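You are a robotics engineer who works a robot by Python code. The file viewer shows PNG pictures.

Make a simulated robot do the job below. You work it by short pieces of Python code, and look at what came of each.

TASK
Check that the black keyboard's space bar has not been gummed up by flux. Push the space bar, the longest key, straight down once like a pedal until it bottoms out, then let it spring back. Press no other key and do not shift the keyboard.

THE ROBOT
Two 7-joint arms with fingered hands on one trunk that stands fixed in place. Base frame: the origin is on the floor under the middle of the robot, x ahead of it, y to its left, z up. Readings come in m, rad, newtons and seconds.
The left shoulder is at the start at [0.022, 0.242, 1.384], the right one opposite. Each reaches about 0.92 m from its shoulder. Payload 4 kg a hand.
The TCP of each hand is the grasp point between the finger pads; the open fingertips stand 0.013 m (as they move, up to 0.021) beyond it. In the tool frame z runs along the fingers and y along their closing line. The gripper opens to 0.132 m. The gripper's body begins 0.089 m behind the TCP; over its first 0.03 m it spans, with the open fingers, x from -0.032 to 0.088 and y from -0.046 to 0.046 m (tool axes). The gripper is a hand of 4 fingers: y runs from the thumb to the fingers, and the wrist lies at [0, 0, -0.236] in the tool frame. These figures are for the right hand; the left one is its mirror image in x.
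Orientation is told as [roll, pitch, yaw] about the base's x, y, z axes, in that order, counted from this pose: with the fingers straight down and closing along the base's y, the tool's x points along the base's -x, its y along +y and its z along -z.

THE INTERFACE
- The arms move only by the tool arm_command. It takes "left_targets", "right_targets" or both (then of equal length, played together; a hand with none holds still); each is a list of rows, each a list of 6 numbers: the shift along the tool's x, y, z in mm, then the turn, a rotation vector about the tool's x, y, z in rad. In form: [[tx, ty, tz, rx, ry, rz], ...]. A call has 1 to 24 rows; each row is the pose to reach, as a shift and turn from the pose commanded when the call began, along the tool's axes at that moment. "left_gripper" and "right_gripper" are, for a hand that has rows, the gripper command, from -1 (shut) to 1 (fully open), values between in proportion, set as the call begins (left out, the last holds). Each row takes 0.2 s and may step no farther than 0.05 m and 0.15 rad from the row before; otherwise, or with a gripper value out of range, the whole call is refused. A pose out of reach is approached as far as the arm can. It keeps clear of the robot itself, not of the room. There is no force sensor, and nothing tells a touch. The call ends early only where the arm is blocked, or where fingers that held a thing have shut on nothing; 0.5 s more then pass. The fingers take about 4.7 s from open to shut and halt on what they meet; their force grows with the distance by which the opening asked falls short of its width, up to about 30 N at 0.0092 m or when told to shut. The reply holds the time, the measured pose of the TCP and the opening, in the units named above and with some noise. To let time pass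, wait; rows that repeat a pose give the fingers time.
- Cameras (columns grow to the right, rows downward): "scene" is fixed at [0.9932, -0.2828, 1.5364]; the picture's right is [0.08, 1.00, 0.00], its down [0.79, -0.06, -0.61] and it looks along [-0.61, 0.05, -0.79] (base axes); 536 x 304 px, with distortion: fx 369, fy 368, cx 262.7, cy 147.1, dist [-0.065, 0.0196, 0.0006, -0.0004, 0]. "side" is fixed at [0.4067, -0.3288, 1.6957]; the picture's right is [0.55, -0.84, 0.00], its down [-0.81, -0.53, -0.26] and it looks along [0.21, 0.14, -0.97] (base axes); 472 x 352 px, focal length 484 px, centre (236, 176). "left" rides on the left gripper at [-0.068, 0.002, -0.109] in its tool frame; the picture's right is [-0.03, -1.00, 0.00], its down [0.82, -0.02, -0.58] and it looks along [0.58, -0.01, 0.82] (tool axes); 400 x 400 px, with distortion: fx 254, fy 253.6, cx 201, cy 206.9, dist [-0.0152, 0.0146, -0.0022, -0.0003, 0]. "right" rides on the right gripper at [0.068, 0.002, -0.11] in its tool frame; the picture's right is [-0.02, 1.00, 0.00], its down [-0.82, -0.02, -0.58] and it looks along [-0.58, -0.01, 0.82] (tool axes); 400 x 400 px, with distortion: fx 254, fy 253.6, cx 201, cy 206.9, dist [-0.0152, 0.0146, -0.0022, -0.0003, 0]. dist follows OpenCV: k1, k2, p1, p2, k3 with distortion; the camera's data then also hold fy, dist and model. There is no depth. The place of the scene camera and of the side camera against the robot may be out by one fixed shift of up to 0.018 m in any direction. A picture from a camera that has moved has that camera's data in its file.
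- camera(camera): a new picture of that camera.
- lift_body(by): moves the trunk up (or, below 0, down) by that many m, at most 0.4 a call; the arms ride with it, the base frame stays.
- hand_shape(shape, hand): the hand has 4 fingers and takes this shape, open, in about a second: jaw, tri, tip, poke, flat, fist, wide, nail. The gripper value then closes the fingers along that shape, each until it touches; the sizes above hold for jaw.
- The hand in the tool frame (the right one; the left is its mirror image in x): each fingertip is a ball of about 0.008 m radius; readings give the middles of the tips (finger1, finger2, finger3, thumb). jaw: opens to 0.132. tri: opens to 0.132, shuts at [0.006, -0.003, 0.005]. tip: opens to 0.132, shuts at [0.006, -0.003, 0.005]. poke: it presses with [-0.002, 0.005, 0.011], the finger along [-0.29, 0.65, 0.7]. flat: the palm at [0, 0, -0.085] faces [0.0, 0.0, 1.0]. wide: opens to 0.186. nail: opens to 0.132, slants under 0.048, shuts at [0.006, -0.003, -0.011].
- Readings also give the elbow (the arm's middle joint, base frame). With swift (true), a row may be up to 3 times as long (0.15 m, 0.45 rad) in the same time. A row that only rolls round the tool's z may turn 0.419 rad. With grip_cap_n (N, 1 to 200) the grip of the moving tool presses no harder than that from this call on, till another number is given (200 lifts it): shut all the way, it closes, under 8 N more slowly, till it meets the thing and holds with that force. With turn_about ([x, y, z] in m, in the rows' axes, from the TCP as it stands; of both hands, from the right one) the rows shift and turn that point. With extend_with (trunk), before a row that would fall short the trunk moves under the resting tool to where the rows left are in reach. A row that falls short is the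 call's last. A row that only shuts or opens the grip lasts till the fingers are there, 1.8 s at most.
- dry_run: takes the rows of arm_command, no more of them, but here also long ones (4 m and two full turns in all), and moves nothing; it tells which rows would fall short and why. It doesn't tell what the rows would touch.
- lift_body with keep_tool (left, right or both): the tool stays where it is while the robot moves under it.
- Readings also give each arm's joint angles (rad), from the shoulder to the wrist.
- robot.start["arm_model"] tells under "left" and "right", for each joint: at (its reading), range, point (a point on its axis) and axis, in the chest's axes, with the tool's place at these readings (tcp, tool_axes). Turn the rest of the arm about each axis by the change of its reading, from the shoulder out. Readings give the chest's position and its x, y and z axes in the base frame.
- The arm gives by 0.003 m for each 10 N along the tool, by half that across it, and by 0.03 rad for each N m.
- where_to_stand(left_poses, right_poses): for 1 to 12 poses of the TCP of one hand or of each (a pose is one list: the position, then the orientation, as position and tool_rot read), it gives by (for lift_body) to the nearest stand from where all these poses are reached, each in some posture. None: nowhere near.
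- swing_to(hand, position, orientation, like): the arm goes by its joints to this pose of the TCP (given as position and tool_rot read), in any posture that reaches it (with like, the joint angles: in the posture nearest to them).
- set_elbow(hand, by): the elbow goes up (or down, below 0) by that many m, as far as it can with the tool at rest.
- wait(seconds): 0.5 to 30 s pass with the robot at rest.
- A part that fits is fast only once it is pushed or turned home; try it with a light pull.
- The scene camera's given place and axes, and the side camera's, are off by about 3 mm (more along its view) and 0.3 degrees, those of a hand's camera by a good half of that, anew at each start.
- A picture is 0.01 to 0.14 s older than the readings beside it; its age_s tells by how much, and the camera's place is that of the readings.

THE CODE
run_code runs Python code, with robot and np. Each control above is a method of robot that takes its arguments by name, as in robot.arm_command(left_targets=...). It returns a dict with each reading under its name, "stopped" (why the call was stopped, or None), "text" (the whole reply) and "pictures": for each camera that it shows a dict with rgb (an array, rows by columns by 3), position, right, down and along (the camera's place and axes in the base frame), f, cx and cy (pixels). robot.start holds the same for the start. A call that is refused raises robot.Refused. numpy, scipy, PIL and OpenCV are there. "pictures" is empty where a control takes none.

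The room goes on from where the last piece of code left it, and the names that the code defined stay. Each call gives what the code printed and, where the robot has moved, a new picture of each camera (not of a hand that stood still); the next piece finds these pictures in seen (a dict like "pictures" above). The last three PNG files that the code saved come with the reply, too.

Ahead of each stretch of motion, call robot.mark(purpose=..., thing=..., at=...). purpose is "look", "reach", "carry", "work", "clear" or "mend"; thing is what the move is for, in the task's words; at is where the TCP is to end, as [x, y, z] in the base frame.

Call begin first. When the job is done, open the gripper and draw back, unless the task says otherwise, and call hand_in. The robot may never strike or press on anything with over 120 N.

Request:
begin()

```text
The code runs in /workdir/runs/start0.
t: 0.0
left_position: [0.4683, -0.0506, 1.1525]
left_tool_rot: [0.0, -0.001, 0.0]
left_width: 0.1319
left_shape: jaw
left_fingertips: [[-0.0185, 0.0736, 0.0059], [0.0177, 0.0741, 0.0049], [0.0179, -0.0732, 0.0043], [-0.0175, -0.0743, 0.0053]]
left_joint angles: [1.562, 0.148, -1.534, 1.529, -1.587, 1.606, -0.19]
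left_elbow: [0.3751, 0.2626, 1.379]
right_position: [0.3347, -0.4694, 1.0503]
right_tool_rot: [0.001, 0.001, 0.001]
right_width: 0.1318
right_shape: jaw
right_fingertips: [[0.0184, 0.0743, 0.0044], [-0.0174, 0.0732, 0.0055], [-0.0179, -0.0741, 0.0052], [0.0184, -0.0737, 0.0051]]
right_joint angles: [-0.346, 1.401, 0.168, 2.079, -1.803, 1.487, 2.044]
right_elbow: [0.0295, -0.5913, 1.3225]
trunk travel left (down, up): [-0.609, 0.146]
chest position: [0.0023, 0.0002, 1.3826]
chest axes: [[1.0, -0.0002, -0.0065], [0.0002, 1.0, 0.0001], [0.0065, -0.0001, 1.0]]
at 0 s; pictures: scene, right, left, side
```

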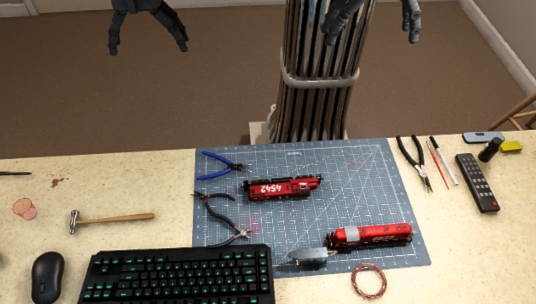

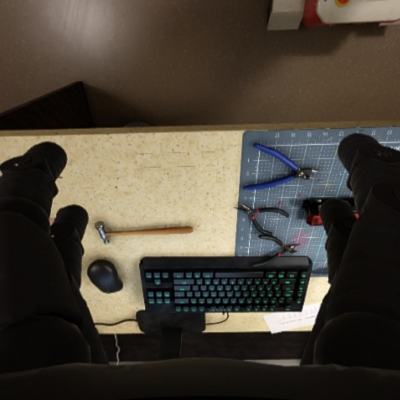

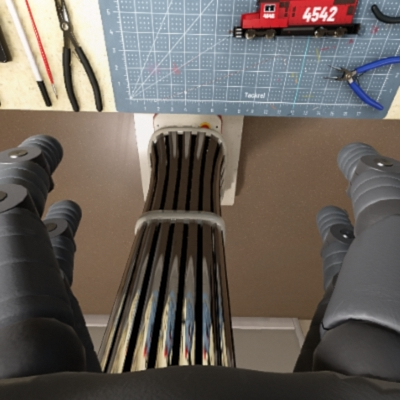

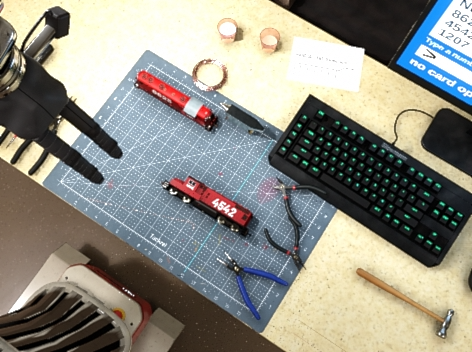

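```python
import cv2, numpy as np
from PIL import Image
S=robot.start
print(S.keys())
for k,p in S['pictures'].items():
    print(k,{a:(b if a!='rgb' else b.shape) for a,b in p.items()})
def crop(p,box,s,name,gamma=1.0):
    im=p['rgb'][box[1]:box[3],box[0]:box[2]]
    im=(255*(im/255.)**gamma).astype(np.uint8)
    im=cv2.resize(im,None,fx=s,fy=s,interpolation=cv2.INTER_CUBIC)
    Image.fromarray(im).save(name)
P=S['pictures']
crop(P['scene'],(60,220,300,304),5,'a.png',0.55)
crop(P['right'],(125,235,325,335),6,'b.png',0.55)
crop(P['side'],(255,80,472,280),5,'c.png',0.55)
print(S['arm_model'])
```

```text
dict_keys(['stopped', 'text', 't', 'left_position', 'left_tool_rot', 'left_width', 'left_shape', 'left_fingertips', 'left_joint angles', 'left_elbow', 'right_position', 'right_tool_rot', 'right_width', 'right_shape', 'right_fingertips', 'right_joint angles', 'right_elbow', 'trunk travel left (down, up)', 'chest position', 'chest axes', 'pictures', 'arm_model'])
scene {'position': array([ 0.9932, -0.2828,  1.5364]), 'right': array([0.0768, 0.997 , 0.    ]), 'down': array([ 0.7885, -0.0608, -0.612 ]), 'along': array([-0.6102,  0.047 , -0.7909]), 'f': 369.0, 'cx': 262.7, 'cy': 147.1, 'fy': 368.0, 'dist': array([-0.065 ,  0.0196,  0.0006, -0.0004,  0.    ]), 'model': 'radial', 'age_s': 0.058, 'rgb': (304, 536, 3)}
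right {'position': array([ 0.2654, -0.4691,  1.1592]), 'right': array([2.390e-02, 9.997e-01, 5.000e-04]), 'down': array([ 0.8162, -0.0198,  0.5774]), 'along': array([ 0.5772, -0.0134, -0.8165]), 'f': 254.0, 'cx': 201.0, 'cy': 206.9, 'fy': 253.6, 'dist': array([-0.0152,  0.0146, -0.0022, -0.0003,  0.    ]), 'model': 'radial', 'age_s': 0.051, 'rgb': (400, 400, 3)}
left {'position': array([ 0.5367, -0.0493,  1.2624]), 'right': array([ 2.480e-02, -9.997e-01, -1.000e-04]), 'down': array([-0.8157, -0.0202,  0.5781]), 'along': array([-0.578 , -0.0142, -0.8159]), 'f': 254.0, 'cx': 201.0, 'cy': 206.9, 'fy': 253.6, 'dist': array([-0.0152,  0.0146, -0.0022, -0.0003,  0.    ]), 'model': 'radial', 'age_s': 0.028, 'rgb': (400, 400, 3)}
side {'position': array([ 0.4067, -0.3288,  1.6957]), 'right': array([ 0.5482, -0.8363,  0.    ]), 'down': array([-0.8086, -0.53  , -0.2555]), 'along': array([ 0.2137,  0.1401, -0.9668]), 'f': 483.6, 'cx': 236.0, 'cy': 176.0, 'age_s': 0.063, 'rgb': (352, 472, 3)}
{'left': {'at': [1.56294, 0.148, -1.53345, 1.52838, -1.58581, 1.60535, -0.19076], 'range': [[-1.15192, 2.96706], [-0.40143, 2.56563], [-2.56563, 2.56563], [0.03491, 2.51327], [-2.86234, 2.86234], [-2.00713, 2.00713], [-3.00197, 3.00197]], 'point': [[0.019, 0.1705, 0.0015], [0.019, 0.2425, 0.0015], [0.124, 0.2581, 0.0007], [0.3733, 0.2641, 0.0001], [0.4234, 0.1675, 0.0036], [0.4654, -0.0503, 0.0115], [0.4657, -0.0504, -0.0435]], 'axis': [[0.0, -1.0, 0.0001], [0.0073, 0.0001, 1.0], [-0.9891, -0.1474, 0.0072], [-0.0017, -0.037, -0.9993], [-0.1893, 0.9813, -0.036], [0.9818, 0.1896, 0.0063], [-0.0065, 0.0002, 1.0]], 'slides': [False, False, False, False, False, False, False], 'tcp': [0.4669, -0.0504, -0.2248], 'tool_axes': [[-1.0, 0.0001, -0.0065], [0.0001, 1.0, -0.0002], [0.0065, -0.0002, -1.0]]},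 'right': {'at': [-0.34575, 1.40098, 0.1679, 2.07869, -1.8024, 1.4865, 2.04396], 'range': [[-1.15192, 2.96706], [-0.40143, 2.56563], [-2.56563, 2.56563], [0.03491, 2.51327], [-2.86234, 2.86234], [-2.00713, 2.00713], [-3.00197, 3.00197]], 'point': [[0.019, -0.1703, 0.0015], [0.019, -0.2423, 0.0015], [0.013, -0.3469, -0.0153], [0.0292, -0.5917, -0.0602], [0.135, -0.5712, -0.0754], [0.3319, -0.4703, -0.0929], [0.3323, -0.4703, -0.1479]], 'axis': [[0.0, -1.0, 0.0001], [-0.941, 0.0, 0.3383], [-0.0572, -0.9856, -0.159], [0.1715, -0.1666, 0.971], [0.8872, 0.4547, -0.0787], [-0.4563, 0.8898, -0.0032], [0.0064, -0.0003, -1.0]], 'slides': [False, False, False, False, False, False, False], 'tcp': [0.3334, -0.4703, -0.3292], 'tool_axes': [[-1.0, -0.0007, -0.0064], [-0.0007, 1.0, -0.0003], [0.0064, -0.0003, -1.0]]}}
at 0 s; pictures: a.png, b.png, c.png
```

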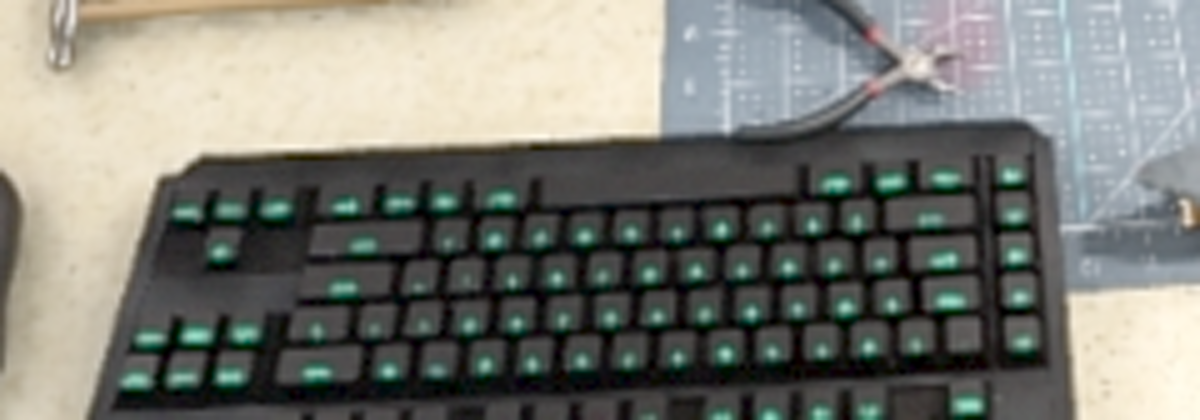

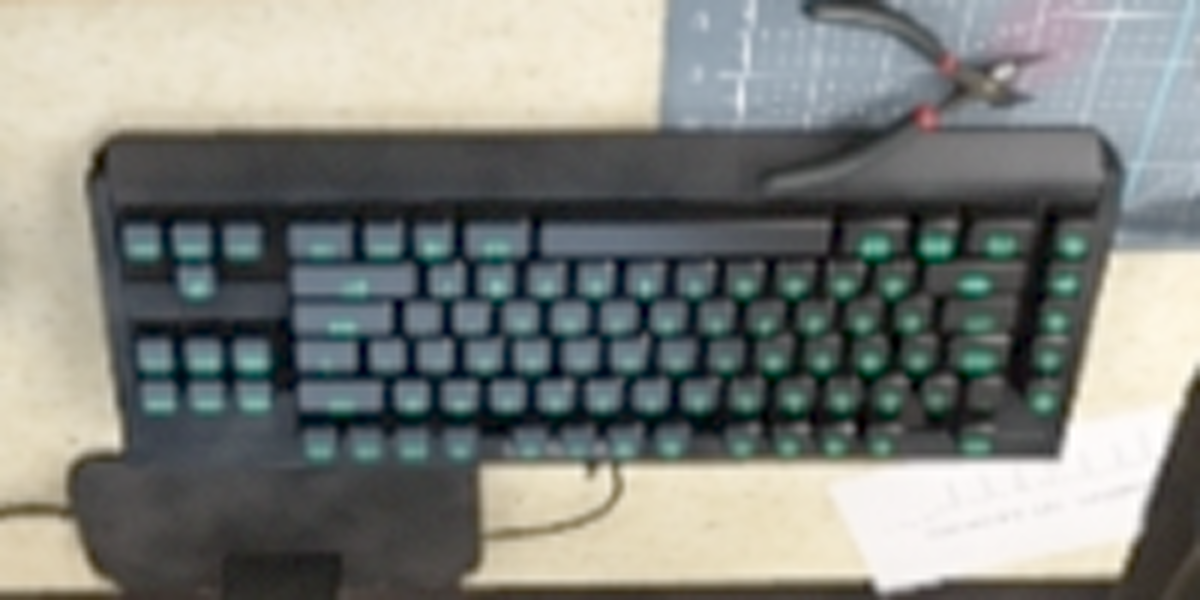

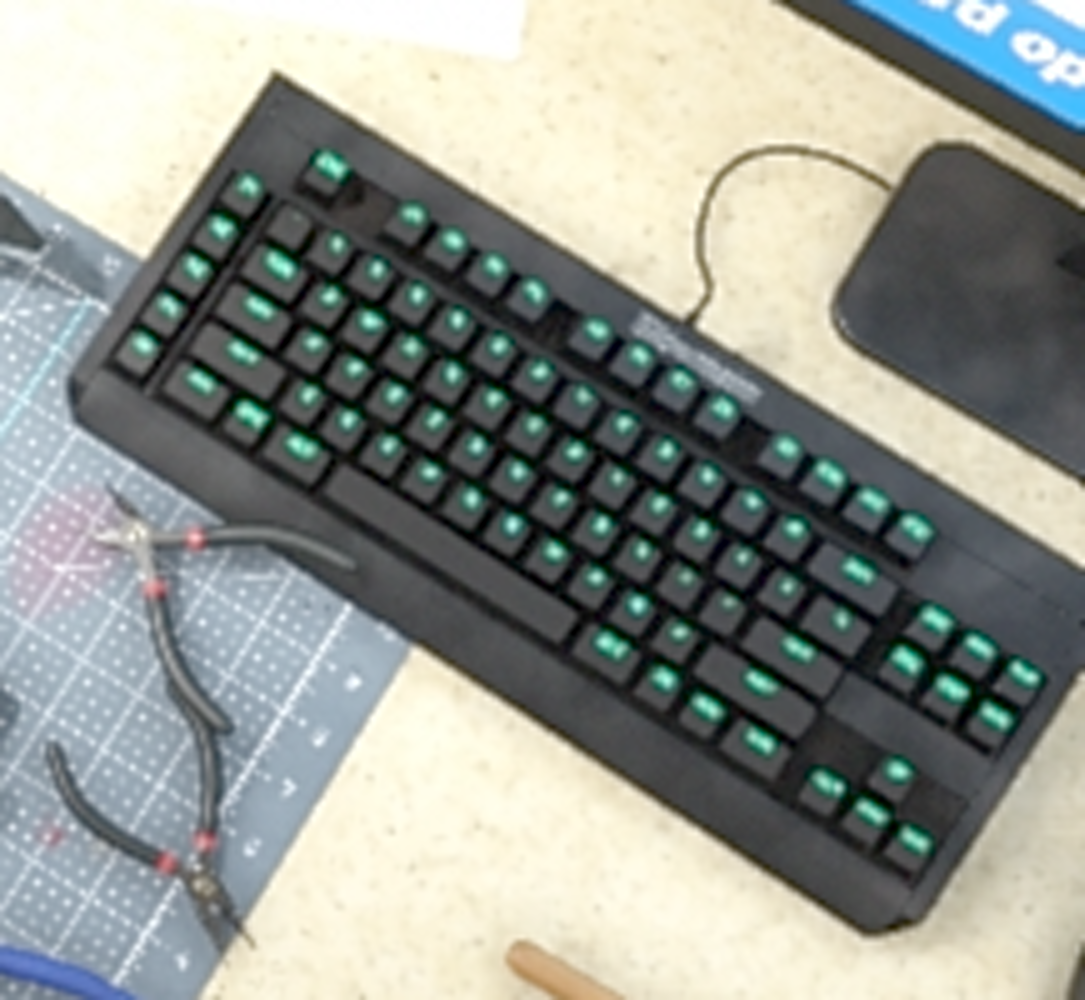

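```python
from scipy.optimize import least_squares
from scipy.spatial.transform import Rotation as Rot
def KD(p):
    K=np.array([[p['f'],0,p['cx']],[0,p.get('fy',p['f']),p['cy']],[0,0,1.]])
    return K,np.array(p.get('dist',np.zeros(5)),float)
def Rc(p): return np.array([p['right'],p['down'],p['along']])
def ray(p,uv):
    K,D=KD(p)
    n=cv2.undistortPoints(np.array([[uv]],float),K,D)[0,0]
    d=Rc(p).T@np.array([n[0],n[1],1.]); return np.array(p['position']),d/np.linalg.norm(d)
def proj(p,X):
    K,D=KD(p)
    X=np.atleast_2d(X); c=(X-p['position'])@Rc(p).T
    return cv2.projectPoints(c,np.zeros(3),np.zeros(3),K,D)[0][:,0]
def tri(obs):
    A=np.zeros((3,3));b=np.zeros(3)
    for p,uv in obs:
        o,d=ray(p,uv);M=np.eye(3)-np.outer(d,d);A+=M;b+=M@o
    X=np.linalg.solve(A,b)
    return X,[np.round(proj(p,X)[0]-uv,1) for p,uv in obs]
def onz(p,uv,z):
    o,d=ray(p,uv);return o+d*(z-o[2])/d[2]
def un(XY,box,s): return (np.array(XY)+.5)/s-.5+np.array(box[:2])
F={'lalt':((833,184),(875,245),(301,446)),'ralt':((500,199),(496,247),(610,645)),
'lctrl':((944,178),(1001,244),(200,381)),'m5':((1012,175),(1071,244),(142,347)),
'left':((274,209),(241,248),(826,781)),'right':((185,213),(143,248),(914,840)),
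'bksp':((317,372),(343,405),(858,570)),'up':((220,251),(197,287),(898,770))}
for k,(a,b,c) in F.items():
    o=[(P['scene'],un(a,(60,220),5)),(P['right'],un(b,(125,235),6)),(P['side'],un(c,(255,80),5))]
    print(k,*[np.round(x,4) for x in tri(o)], 'sc+side',np.round(tri([o[0],o[2]])[0],4),'r+side',np.round(tri(o[1:])[0],4),'sc+r',np.round(tri(o[:2])[0],4))
```

```text
lalt [ 0.7026 -0.328   0.7995] [[ 3.9 -0.9]
 [ 1.  -0.6]
 [ 5.2  1.6]] sc+side [ 0.7019 -0.327   0.797 ] r+side [ 0.7031 -0.3237  0.7979] sc+r [ 0.7035 -0.3332  0.8008]
ralt [ 0.6997 -0.4647  0.8001] [[ 4.1 -0.8]
 [ 0.6 -0.5]
 [ 5.2  1.4]] sc+side [ 0.6993 -0.4644  0.798 ] r+side [ 0.6975 -0.4605  0.8013] sc+r [ 0.7011 -0.4692  0.8013]
lctrl [ 0.7035 -0.2822  0.7994] [[ 3.8 -0.8]
 [ 1.2 -0.6]
 [ 5.3  1.8]] sc+side [ 0.7026 -0.2809  0.797 ] r+side [ 0.7051 -0.2774  0.7967] sc+r [ 0.7043 -0.2878  0.8007]
m5 [ 0.704  -0.2556  0.7986] [[ 3.1 -0.8]
 [ 1.8 -1. ]
 [ 5.3  1.3]] sc+side [ 0.7026 -0.2536  0.7944] r+side [ 0.7049 -0.2518  0.797 ] sc+r [ 0.7054 -0.261   0.8002]
left [ 0.6984 -0.5566  0.8006] [[ 4.7 -0.7]
 [ 0.2 -0.2]
 [ 5.4  1.5]] sc+side [ 0.6983 -0.5566  0.7998] r+side [ 0.6952 -0.5516  0.8025] sc+r [ 0.6999 -0.5613  0.8015]
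right [ 0.6976 -0.5931  0.8005] [[ 5.  -0.8]
 [-0.4 -0.2]
 [ 5.2  0.9]] sc+side [ 0.6973 -0.5942  0.7985] r+side [ 0.6927 -0.587   0.8044] sc+r [ 0.6996 -0.5972  0.8016]
bksp [ 0.7704 -0.5247  0.8161] [[ 4.7 -1. ]
 [-0.1 -0.3]
 [ 4.8  0.9]] sc+side [ 0.7704 -0.5253  0.8141] r+side [ 0.7668 -0.5201  0.8181] sc+r [ 0.7721 -0.5287  0.8172]
up [ 0.7159 -0.5751  0.8037] [[ 4.7 -0.7]
 [-0.2 -0.2]
 [ 4.9  1. ]] sc+side [ 0.7158 -0.5758  0.8022] r+side [ 0.712  -0.5699  0.8063] sc+r [ 0.7176 -0.5791  0.8046]
at 0 s; pictures: none, as the robot has not moved
```

```python
def avg(cam,n=6):
    ps=[robot.camera(camera=cam)['pictures'][cam] for i in range(n)]
    p=dict(ps[0]); p['rgb']=np.mean([q['rgb'].astype(float) for q in ps],0)
    for k in ['position','right','down','along']: p[k]=np.mean([q[k] for q in ps],0)
    return p
A0={c:avg(c) for c in ['right','scene','side']}
print({k:A0['right'][k] for k in ['position','right','down','along']})
crop(A0['right'],(125,235,325,335),6,'b.png',0.55)
R0=np.diag([-1.,1,-1])
def Rt(rpy): return Rot.from_euler('xyz',rpy).as_matrix()@R0
def rpy(R): return Rot.from_matrix(R@R0.T).as_euler('xyz')
f=np.array([-0.29,0.65,0.7])
for o in [(0,0,0),(0,-0.3,0),(0,-0.5,0),(-0.5,-0.3,0),(-0.7,-0.3,0),(-0.7,-0.3,0.5),(-0.4,-0.4,0.8),(-0.5,0,1.2),(-0.7,0,1.57),(-0.7,0.2,1.57)]:
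    R=Rt(o)
    r=robot.where_to_stand(right_poses=[[0.70,-0.40,0.805,*o],[0.68,-0.40,0.88,*o]])
    print(o,'finger',np.round(R@f,2),'z',np.round(R[:,2],2),'cam',np.round(R@[0.068,0,-0.11],3),r['text'])
```

```text
{'position': array([ 0.2654, -0.4691,  1.1592]), 'right': array([2.390e-02, 9.997e-01, 5.000e-04]), 'down': array([ 0.8162, -0.0198,  0.5774]), 'along': array([ 0.5772, -0.0134, -0.8165])}
(0, 0, 0) finger [ 0.29  0.65 -0.7 ] z [ 0.  0. -1.] cam [-0.068  0.     0.11 ] by: -0.5
(0, -0.3, 0) finger [ 0.48  0.65 -0.58] z [ 0.3   0.   -0.96] cam [-0.097  0.     0.085] by: -0.5
(0, -0.5, 0) finger [ 0.59  0.65 -0.48] z [ 0.48  0.   -0.88] cam [-0.112  0.     0.064] by: -0.4
(-0.5, -0.3, 0) finger [ 0.55  0.23 -0.8 ] z [ 0.26 -0.48 -0.84] cam [-0.093  0.053  0.072] by: -0.5
(-0.7, -0.3, 0) finger [ 0.56  0.05 -0.83] z [ 0.23 -0.64 -0.73] cam [-0.09   0.071  0.06 ] by: -0.5
(-0.7, -0.3, 0.5) finger [ 0.47  0.31 -0.83] z [ 0.51 -0.46 -0.73] cam [-0.113  0.019  0.06 ] by: -0.3
(-0.4, -0.4, 0.8) finger [ 0.2   0.67 -0.71] z [ 0.53 -0.01 -0.85] cam [-0.102 -0.043  0.067] by: -0.3
(-0.5, 0, 1.2) finger [-0.11  0.36 -0.93] z [ 0.45 -0.17 -0.88] cam [-0.074 -0.044  0.097] by: -0.3
(-0.7, 0, 1.57) finger [-0.05  0.29 -0.95] z [ 0.64 -0.   -0.76] cam [-0.071 -0.068  0.084] by: -0.3
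(-0.7, 0.2, 1.57) finger [-0.05  0.09 -0.99] z [ 0.64 -0.15 -0.75] cam [-0.071 -0.05   0.096] by: -0.3
at 0 s; pictures: scene, side, b.png
```

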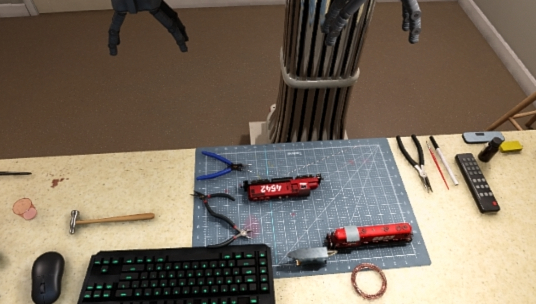

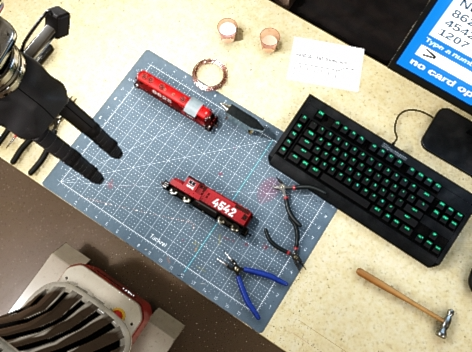

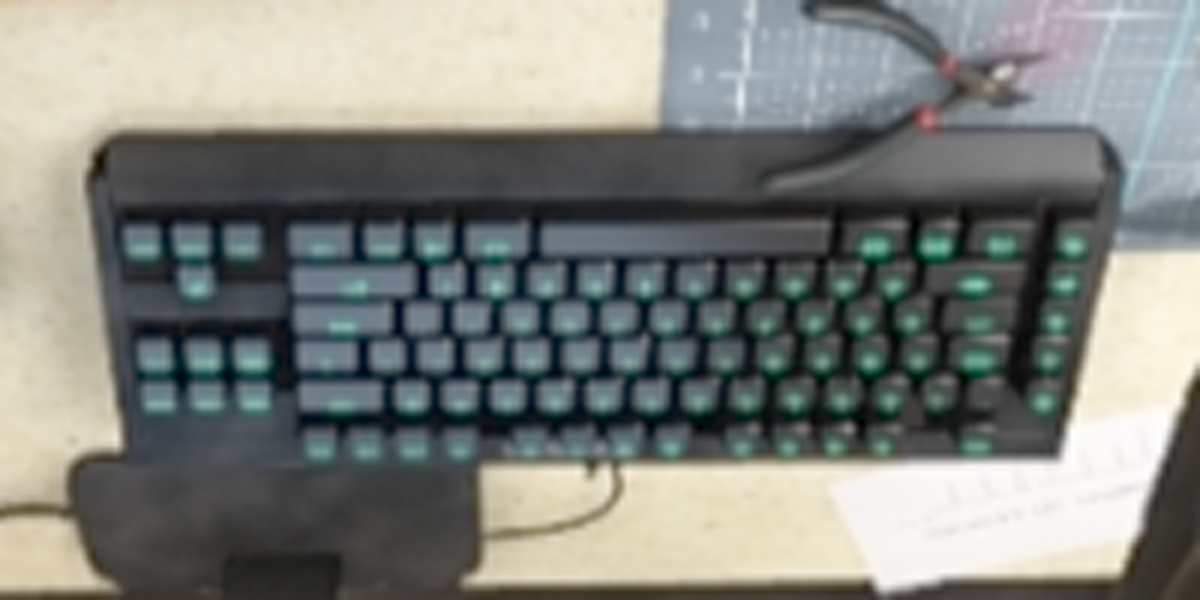

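```python
robot.mark(purpose="reach",thing="space bar",at=[0.70,-0.40,0.83])
r=robot.hand_shape(shape="poke",hand="right")
print(r['text'])
```

```text
t: 1.6
left_position: [0.4681, -0.0506, 1.1522]
left_tool_rot: [0.0, 0.001, 0.0]
left_width: 0.1319
left_shape: jaw
left_fingertips: [[-0.0185, 0.0736, 0.0059], [0.0177, 0.0741, 0.0049], [0.0179, -0.0732, 0.0043], [-0.0175, -0.0743, 0.0053]]
left_joint angles: [1.562, 0.148, -1.534, 1.529, -1.587, 1.606, -0.19]
left_elbow: [0.3751, 0.2626, 1.379]
right_position: [0.3345, -0.4694, 1.0501]
right_tool_rot: [0.001, 0.002, 0.001]
right_width: 0.0
right_shape: poke
right_fingertips: [[0.018, 0.0116, -0.0302], [-0.0177, 0.009, -0.0309], [-0.0178, -0.009, -0.0316], [0.0012, -0.0004, 0.0038]]
right_joint angles: [-0.346, 1.401, 0.168, 2.079, -1.803, 1.487, 2.044]
right_elbow: [0.0295, -0.5913, 1.3225]
trunk travel left (down, up): [-0.609, 0.146]
chest position: [0.0023, 0.0002, 1.3826]
chest axes: [[1.0, -0.0002, -0.0065], [0.0002, 1.0, 0.0001], [0.0065, -0.0001, 1.0]]
at 2 s; pictures: scene, right, side
```

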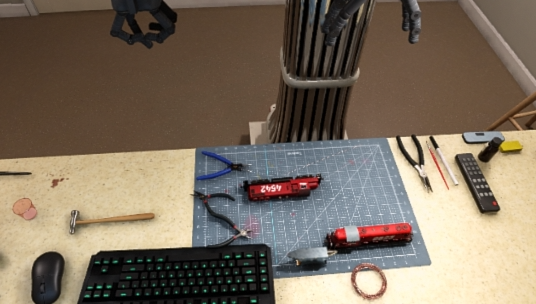

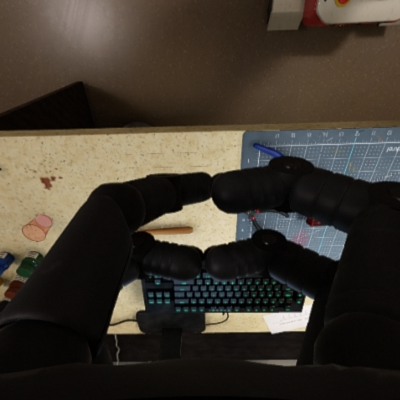

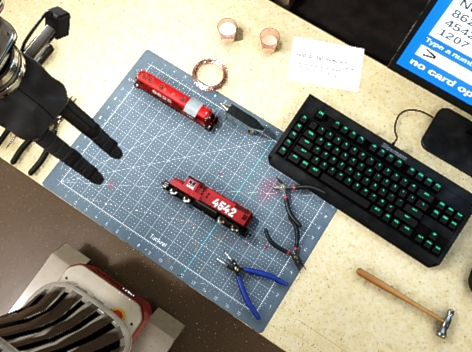

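```python
A1={c:avg(c) for c in ['right','scene']}
crop(A1['scene'],(95,0,195,60),10,'a.png',0.5)
crop(A1['right'],(60,120,380,320),4,'b.png',0.45)
def pose(r): return np.array(r['right_position']),Rt(r['right_tool_rot'])
p,R=pose(r)
tips=p+np.array(r['right_fingertips'])@R.T
print((proj(A1['scene'],tips)-[95,0]+.5)*10, (proj(A1['right'],tips)-[60,120]+.5)*4)
def row(p0,R0_,p1,R1):
    return [*(1000*R0_.T@(np.array(p1)-p0)),*Rot.from_matrix(R0_.T@R1).as_rotvec()]
for o in [(0,-0.3,0),(0,-0.5,0),(-0.2,-0.45,0),(-0.25,-0.4,0.4),(-0.3,-0.35,0.6),(-0.3,-0.3,0.8),(-0.35,-0.2,1.0)]:
    R1=Rt(o)
    d=robot.dry_run(right_targets=[row(p,R,[0.70,-0.40,0.80],R1)])
    w=robot.where_to_stand(right_poses=[[0.70,-0.40,0.80,*o],[0.70,-0.40,0.84,*o]])
    print(o,'finger',np.round(R1@f,2),'z',np.round(R1[:,2],2),w['text'],d['text'])
```

```text
[[602.56203037 317.96477429]
 [570.13202754 418.93000336]
 [480.7011369  421.60079244]
 [573.5773559  502.10709827]] [[700.66693454 309.96588   ]
 [661.39258879 579.93507131]
 [500.95249906 588.01170986]
 [572.62057336 277.07517533]]
(0, -0.3, 0) finger [ 0.48  0.65 -0.58] z [ 0.3   0.   -0.96] by: -0.5 right hand would fall short: row 1 (row 1: the arm is stretched; short by 0.049 m and 0.035 rad; the last pose is in reach with the trunk moved by -0.2 m; with extend_with the robot looks for a place from which the rows are in reach)
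right fingertips at the last pose, as now bent (base frame): [[0.674, -0.389, 0.825], [0.708, -0.392, 0.836], [0.708, -0.41, 0.836], [0.7, -0.402, 0.797]]
(0, -0.5, 0) finger [ 0.59  0.65 -0.48] z [ 0.48  0.   -0.88] by: -0.4 right hand would fall short: row 1 (row 1: the arm is stretched; short by 0.018 m and 0.017 rad; the last pose is in reach with the trunk moved by -0.15 m; with extend_with the robot looks for a place from which the rows are in reach)
right fingertips at the last pose, as now bent (base frame): [[0.67, -0.389, 0.819], [0.701, -0.392, 0.837], [0.701, -0.41, 0.837], [0.701, -0.402, 0.797]]
(-0.2, -0.45, 0) finger [ 0.62  0.5  -0.61] z [ 0.43 -0.2  -0.88] by: -0.4 right hand would fall short: row 1 (row 1: the arm is stretched; short by 0.018 m and 0.017 rad; the last pose is in reach with the trunk moved by -0.15 m; with extend_with the robot looks for a place from which the rows are in reach)
right fingertips at the last pose, as now bent (base frame): [[0.672, -0.384, 0.818], [0.703, -0.386, 0.835], [0.702, -0.404, 0.838], [0.7, -0.403, 0.797]]
(-0.25, -0.4, 0.4) finger [ 0.37  0.65 -0.66] z [ 0.44 -0.08 -0.89] by: -0.4 right hand would fall short: row 1 (row 1: the arm is stretched; short by 0.019 m and 0.017 rad; the last pose is in reach with the trunk moved by -0.15 m; with extend_with the robot looks for a place from which the rows are in reach)
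right fingertips at the last pose, as now bent (base frame): [[0.668, -0.394, 0.818], [0.699, -0.384, 0.834], [0.704, -0.401, 0.838], [0.701, -0.403, 0.798]]
(-0.3, -0.35, 0.6) finger [ 0.23  0.66 -0.71] z [ 0.44 -0.06 -0.9 ] by: -0.4 right hand would fall short: row 1 (row 1: the arm is stretched; short by 0.021 m and 0.035 rad; the last pose is in reach with the trunk moved by -0.15 m; with extend_with the robot looks for a place from which the rows are in reach)
right fingertips at the last pose, as now bent (base frame): [[0.667, -0.399, 0.819], [0.696, -0.382, 0.833], [0.704, -0.398, 0.838], [0.701, -0.403, 0.798]]
(-0.3, -0.3, 0.8) finger [ 0.07  0.67 -0.74] z [ 0.41 -0.   -0.91] by: -0.4 right hand would fall short: row 1 (row 1: the arm is stretched; short by 0.028 m and 0.052 rad; the last pose is in reach with the trunk moved by -0.15 m; with extend_with the robot looks for a place from which the rows are in reach)
right fingertips at the last pose, as now bent (base frame): [[0.668, -0.405, 0.82], [0.693, -0.382, 0.832], [0.705, -0.396, 0.837], [0.701, -0.403, 0.798]]
(-0.35, -0.2, 1.0) finger [-0.06  0.59 -0.81] z [ 0.39 -0.03 -0.92] by: -0.4 right hand would fall short: row 1 (row 1: the arm is stretched; short by 0.03 m and 0.07 rad; the last pose is in reach with the trunk moved by -0.15 m; with extend_with the robot looks for a place from which the rows are in reach)
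right fingertips at the last pose, as now bent (base frame): [[0.669, -0.409, 0.821], [0.69, -0.381, 0.83], [0.704, -0.391, 0.836], [0.702, -0.403, 0.798]]
at 2 s; pictures: scene, side, a.png, b.png
```

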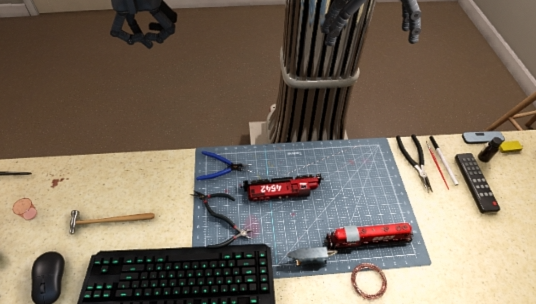

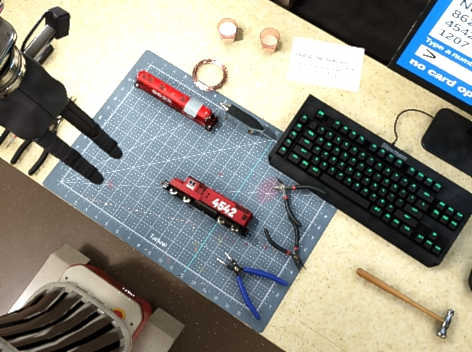

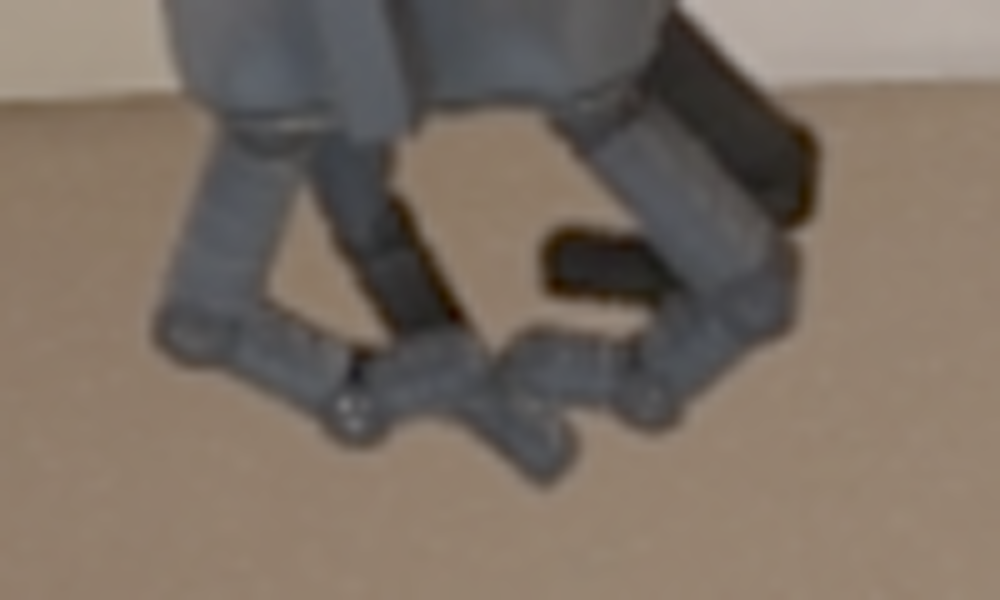

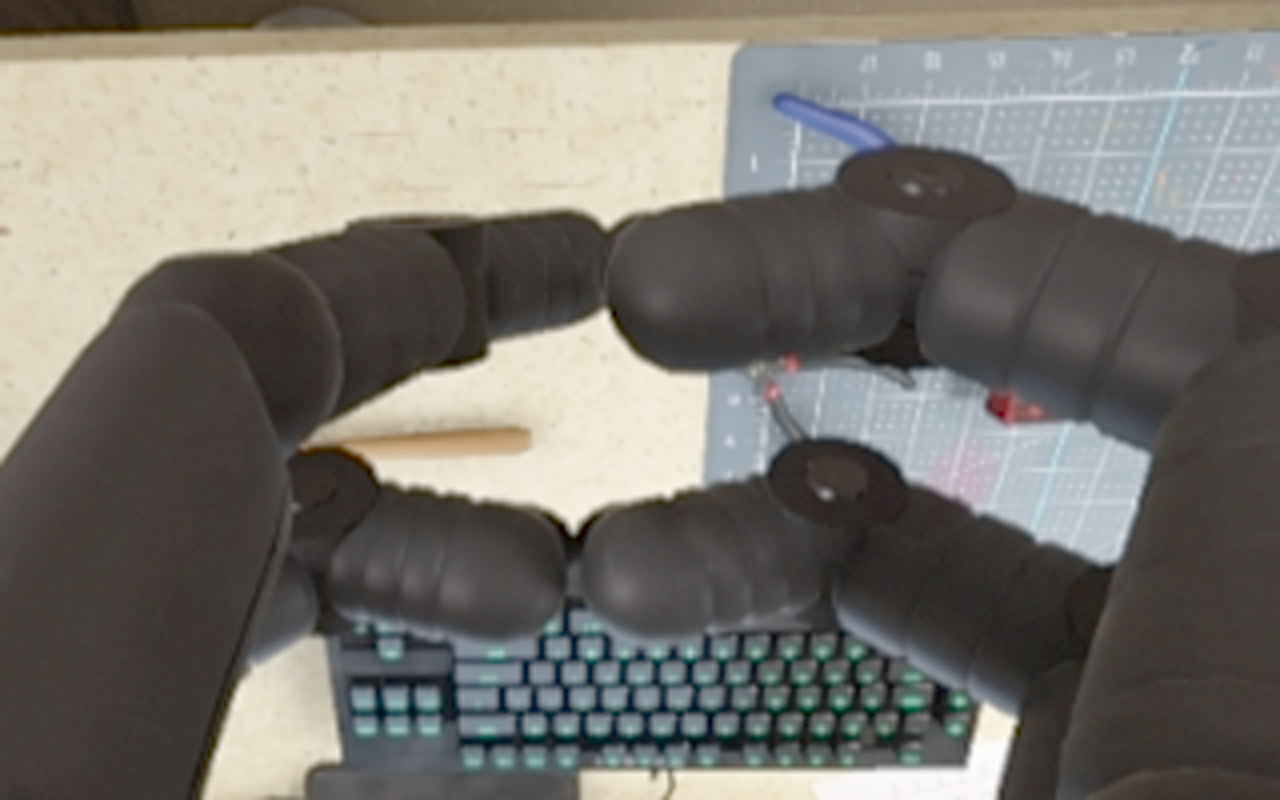

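```python
robot.mark(purpose="reach",thing="space bar",at=[0.695,-0.40,0.855])
r=robot.lift_body(by=-0.25,keep_tool="right")
print(r['text'])
O=(-0.12,-0.38,0.15); RG=Rt(O)
p,R=pose(r)
print(RG@f)
print(robot.dry_run(right_targets=[row(p,R,[0.695,-0.40,0.855],RG),row(p,R,[0.70,-0.40,0.80],RG)])['text'])
```

```text
t: 9.3
left_position: [0.4688, -0.0503, 0.9032]
left_tool_rot: [0.0, 0.001, 0.0]
left_width: 0.1319
left_shape: jaw
left_fingertips: [[-0.0185, 0.0736, 0.0059], [0.0177, 0.0741, 0.0049], [0.0179, -0.0732, 0.0043], [-0.0175, -0.0743, 0.0053]]
left_joint angles: [1.623, 0.162, -1.494, 1.621, -1.614, 1.642, -0.115]
left_elbow: [0.3981, 0.2687, 1.1169]
right_position: [0.3348, -0.4694, 1.0502]
right_tool_rot: [0.001, 0.002, 0.001]
right_width: 0.0
right_shape: poke
right_fingertips: [[0.0173, 0.0113, -0.033], [-0.0178, 0.0111, -0.033], [-0.0179, -0.0115, -0.0329], [0.0004, 0.0004, 0.0056]]
right_joint angles: [-0.3, 1.543, 0.902, 2.082, -1.333, 2.018, 2.119]
right_elbow: [0.0675, -0.5987, 1.1391]
trunk travel left (down, up): [-0.359, 0.396]
chest position: [0.028, -0.0004, 1.1344]
chest axes: [[0.9948, 0.0, -0.1018], [0.0, 1.0, 0.0001], [0.1018, -0.0001, 0.9948]]
[ 0.46579598  0.6383022  -0.61008557]
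every row is in reach
right fingertips at the last pose, as now bent (base frame): [[0.669, -0.391, 0.823], [0.702, -0.386, 0.836], [0.704, -0.408, 0.839], [0.701, -0.402, 0.795]]
at 9 s; pictures: scene, left, side
```

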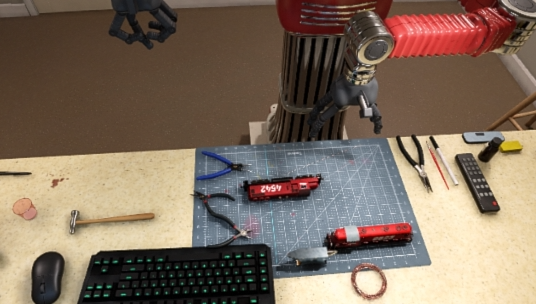

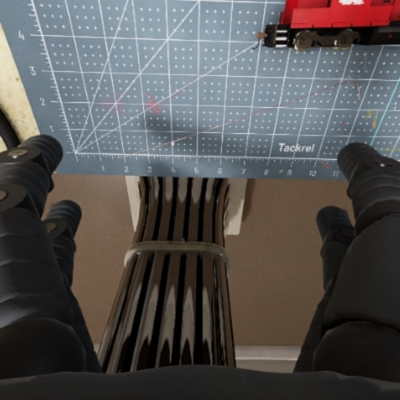

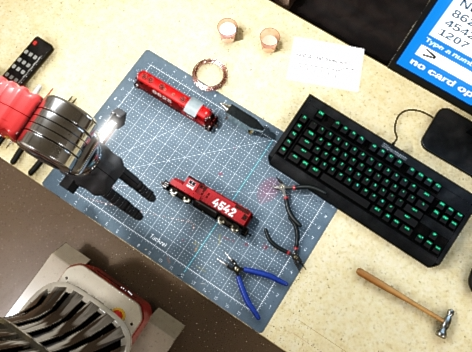

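```python
goal=np.array([0.696,-0.399,0.853])
robot.mark(purpose="reach",thing="space bar",at=goal.tolist())
p,R=pose(r)
ctrl=np.array([0.64,-0.41,0.97])
rv=Rot.from_matrix(R.T@RG).as_rotvec()
N=16;rows=[]
for i in range(1,N+1):
    t=i/N; s=t*t*(3-2*t)
    q=(1-s)**2*p+2*s*(1-s)*ctrl+s*s*goal
    rows.append([*(1000*R.T@(q-p)),*(rv*s)])
st=np.linalg.norm(np.diff(np.vstack([np.zeros(6),rows])[:,:3],axis=0),axis=1);print(st.round(1))
assert st.max()<50
r=robot.arm_command(right_targets=[list(map(float,x)) for x in rows])
print(r['text'])
```

```text
[ 7.2 20.  30.1 37.4 41.8 43.5 43.  40.8 37.2 32.8 28.  23.1 18.3 13.5
  8.4  2.9]
t: 13.3
left_position: [0.4688, -0.0503, 0.9031]
left_tool_rot: [0.0, 0.001, 0.0]
left_width: 0.1319
left_shape: jaw
left_fingertips: [[-0.0185, 0.0736, 0.0059], [0.0177, 0.0741, 0.0049], [0.0179, -0.0732, 0.0043], [-0.0175, -0.0743, 0.0053]]
left_joint angles: [1.623, 0.162, -1.494, 1.621, -1.616, 1.642, -0.115]
left_elbow: [0.3981, 0.2687, 1.1169]
right_position: [0.6956, -0.3997, 0.8524]
right_tool_rot: [-0.119, -0.38, 0.152]
right_width: 0.0
right_shape: poke
right_fingertips: [[0.0173, 0.0113, -0.033], [-0.0178, 0.0111, -0.033], [-0.0179, -0.0115, -0.0329], [0.0004, 0.0004, 0.0056]]
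right_joint angles: [-1.129, 2.405, 0.766, 1.3, -1.412, 0.784, 1.965]
right_elbow: [0.3141, -0.4655, 1.207]
right joints allow a turn about the tool's z of: [1.047, -4.887]
trunk travel left (down, up): [-0.362, 0.394]
chest position: [0.028, -0.0003, 1.1345]
chest axes: [[0.9948, 0.0, -0.1018], [0.0, 1.0, 0.0], [0.1018, 0.0, 0.9948]]
at 13 s; pictures: scene, right, side
```

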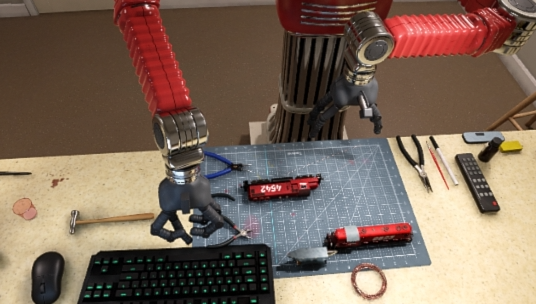

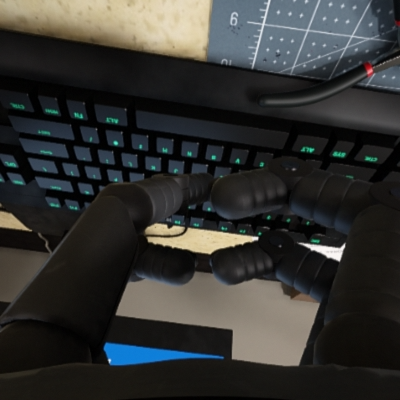

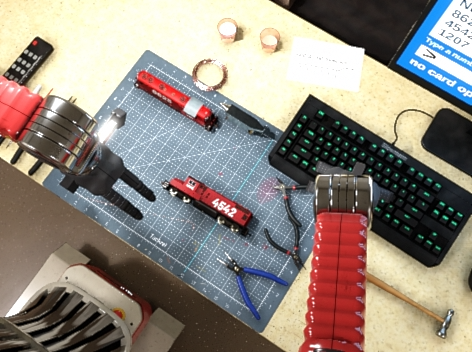

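```python
r2=r
A2={c:avg(c,10) for c in ['right','scene']}
print({k:A2['right'][k] for k in ['position','right','down','along']})
crop(A2['right'],(0,70,200,210),7,'a.png',0.45)
crop(A2['right'],(200,80,400,220),7,'b.png',0.45)
crop(A2['scene'],(120,190,280,304),8,'c.png',0.5)
```

```text
{'position': array([ 0.5905, -0.4009,  0.9301]), 'right': array([-0.0834,  0.9915, -0.0999]), 'down': array([0.53  , 0.129 , 0.8382]), 'along': array([ 0.8439,  0.0169, -0.5363])}
at 13 s; pictures: a.png, b.png, c.png
```

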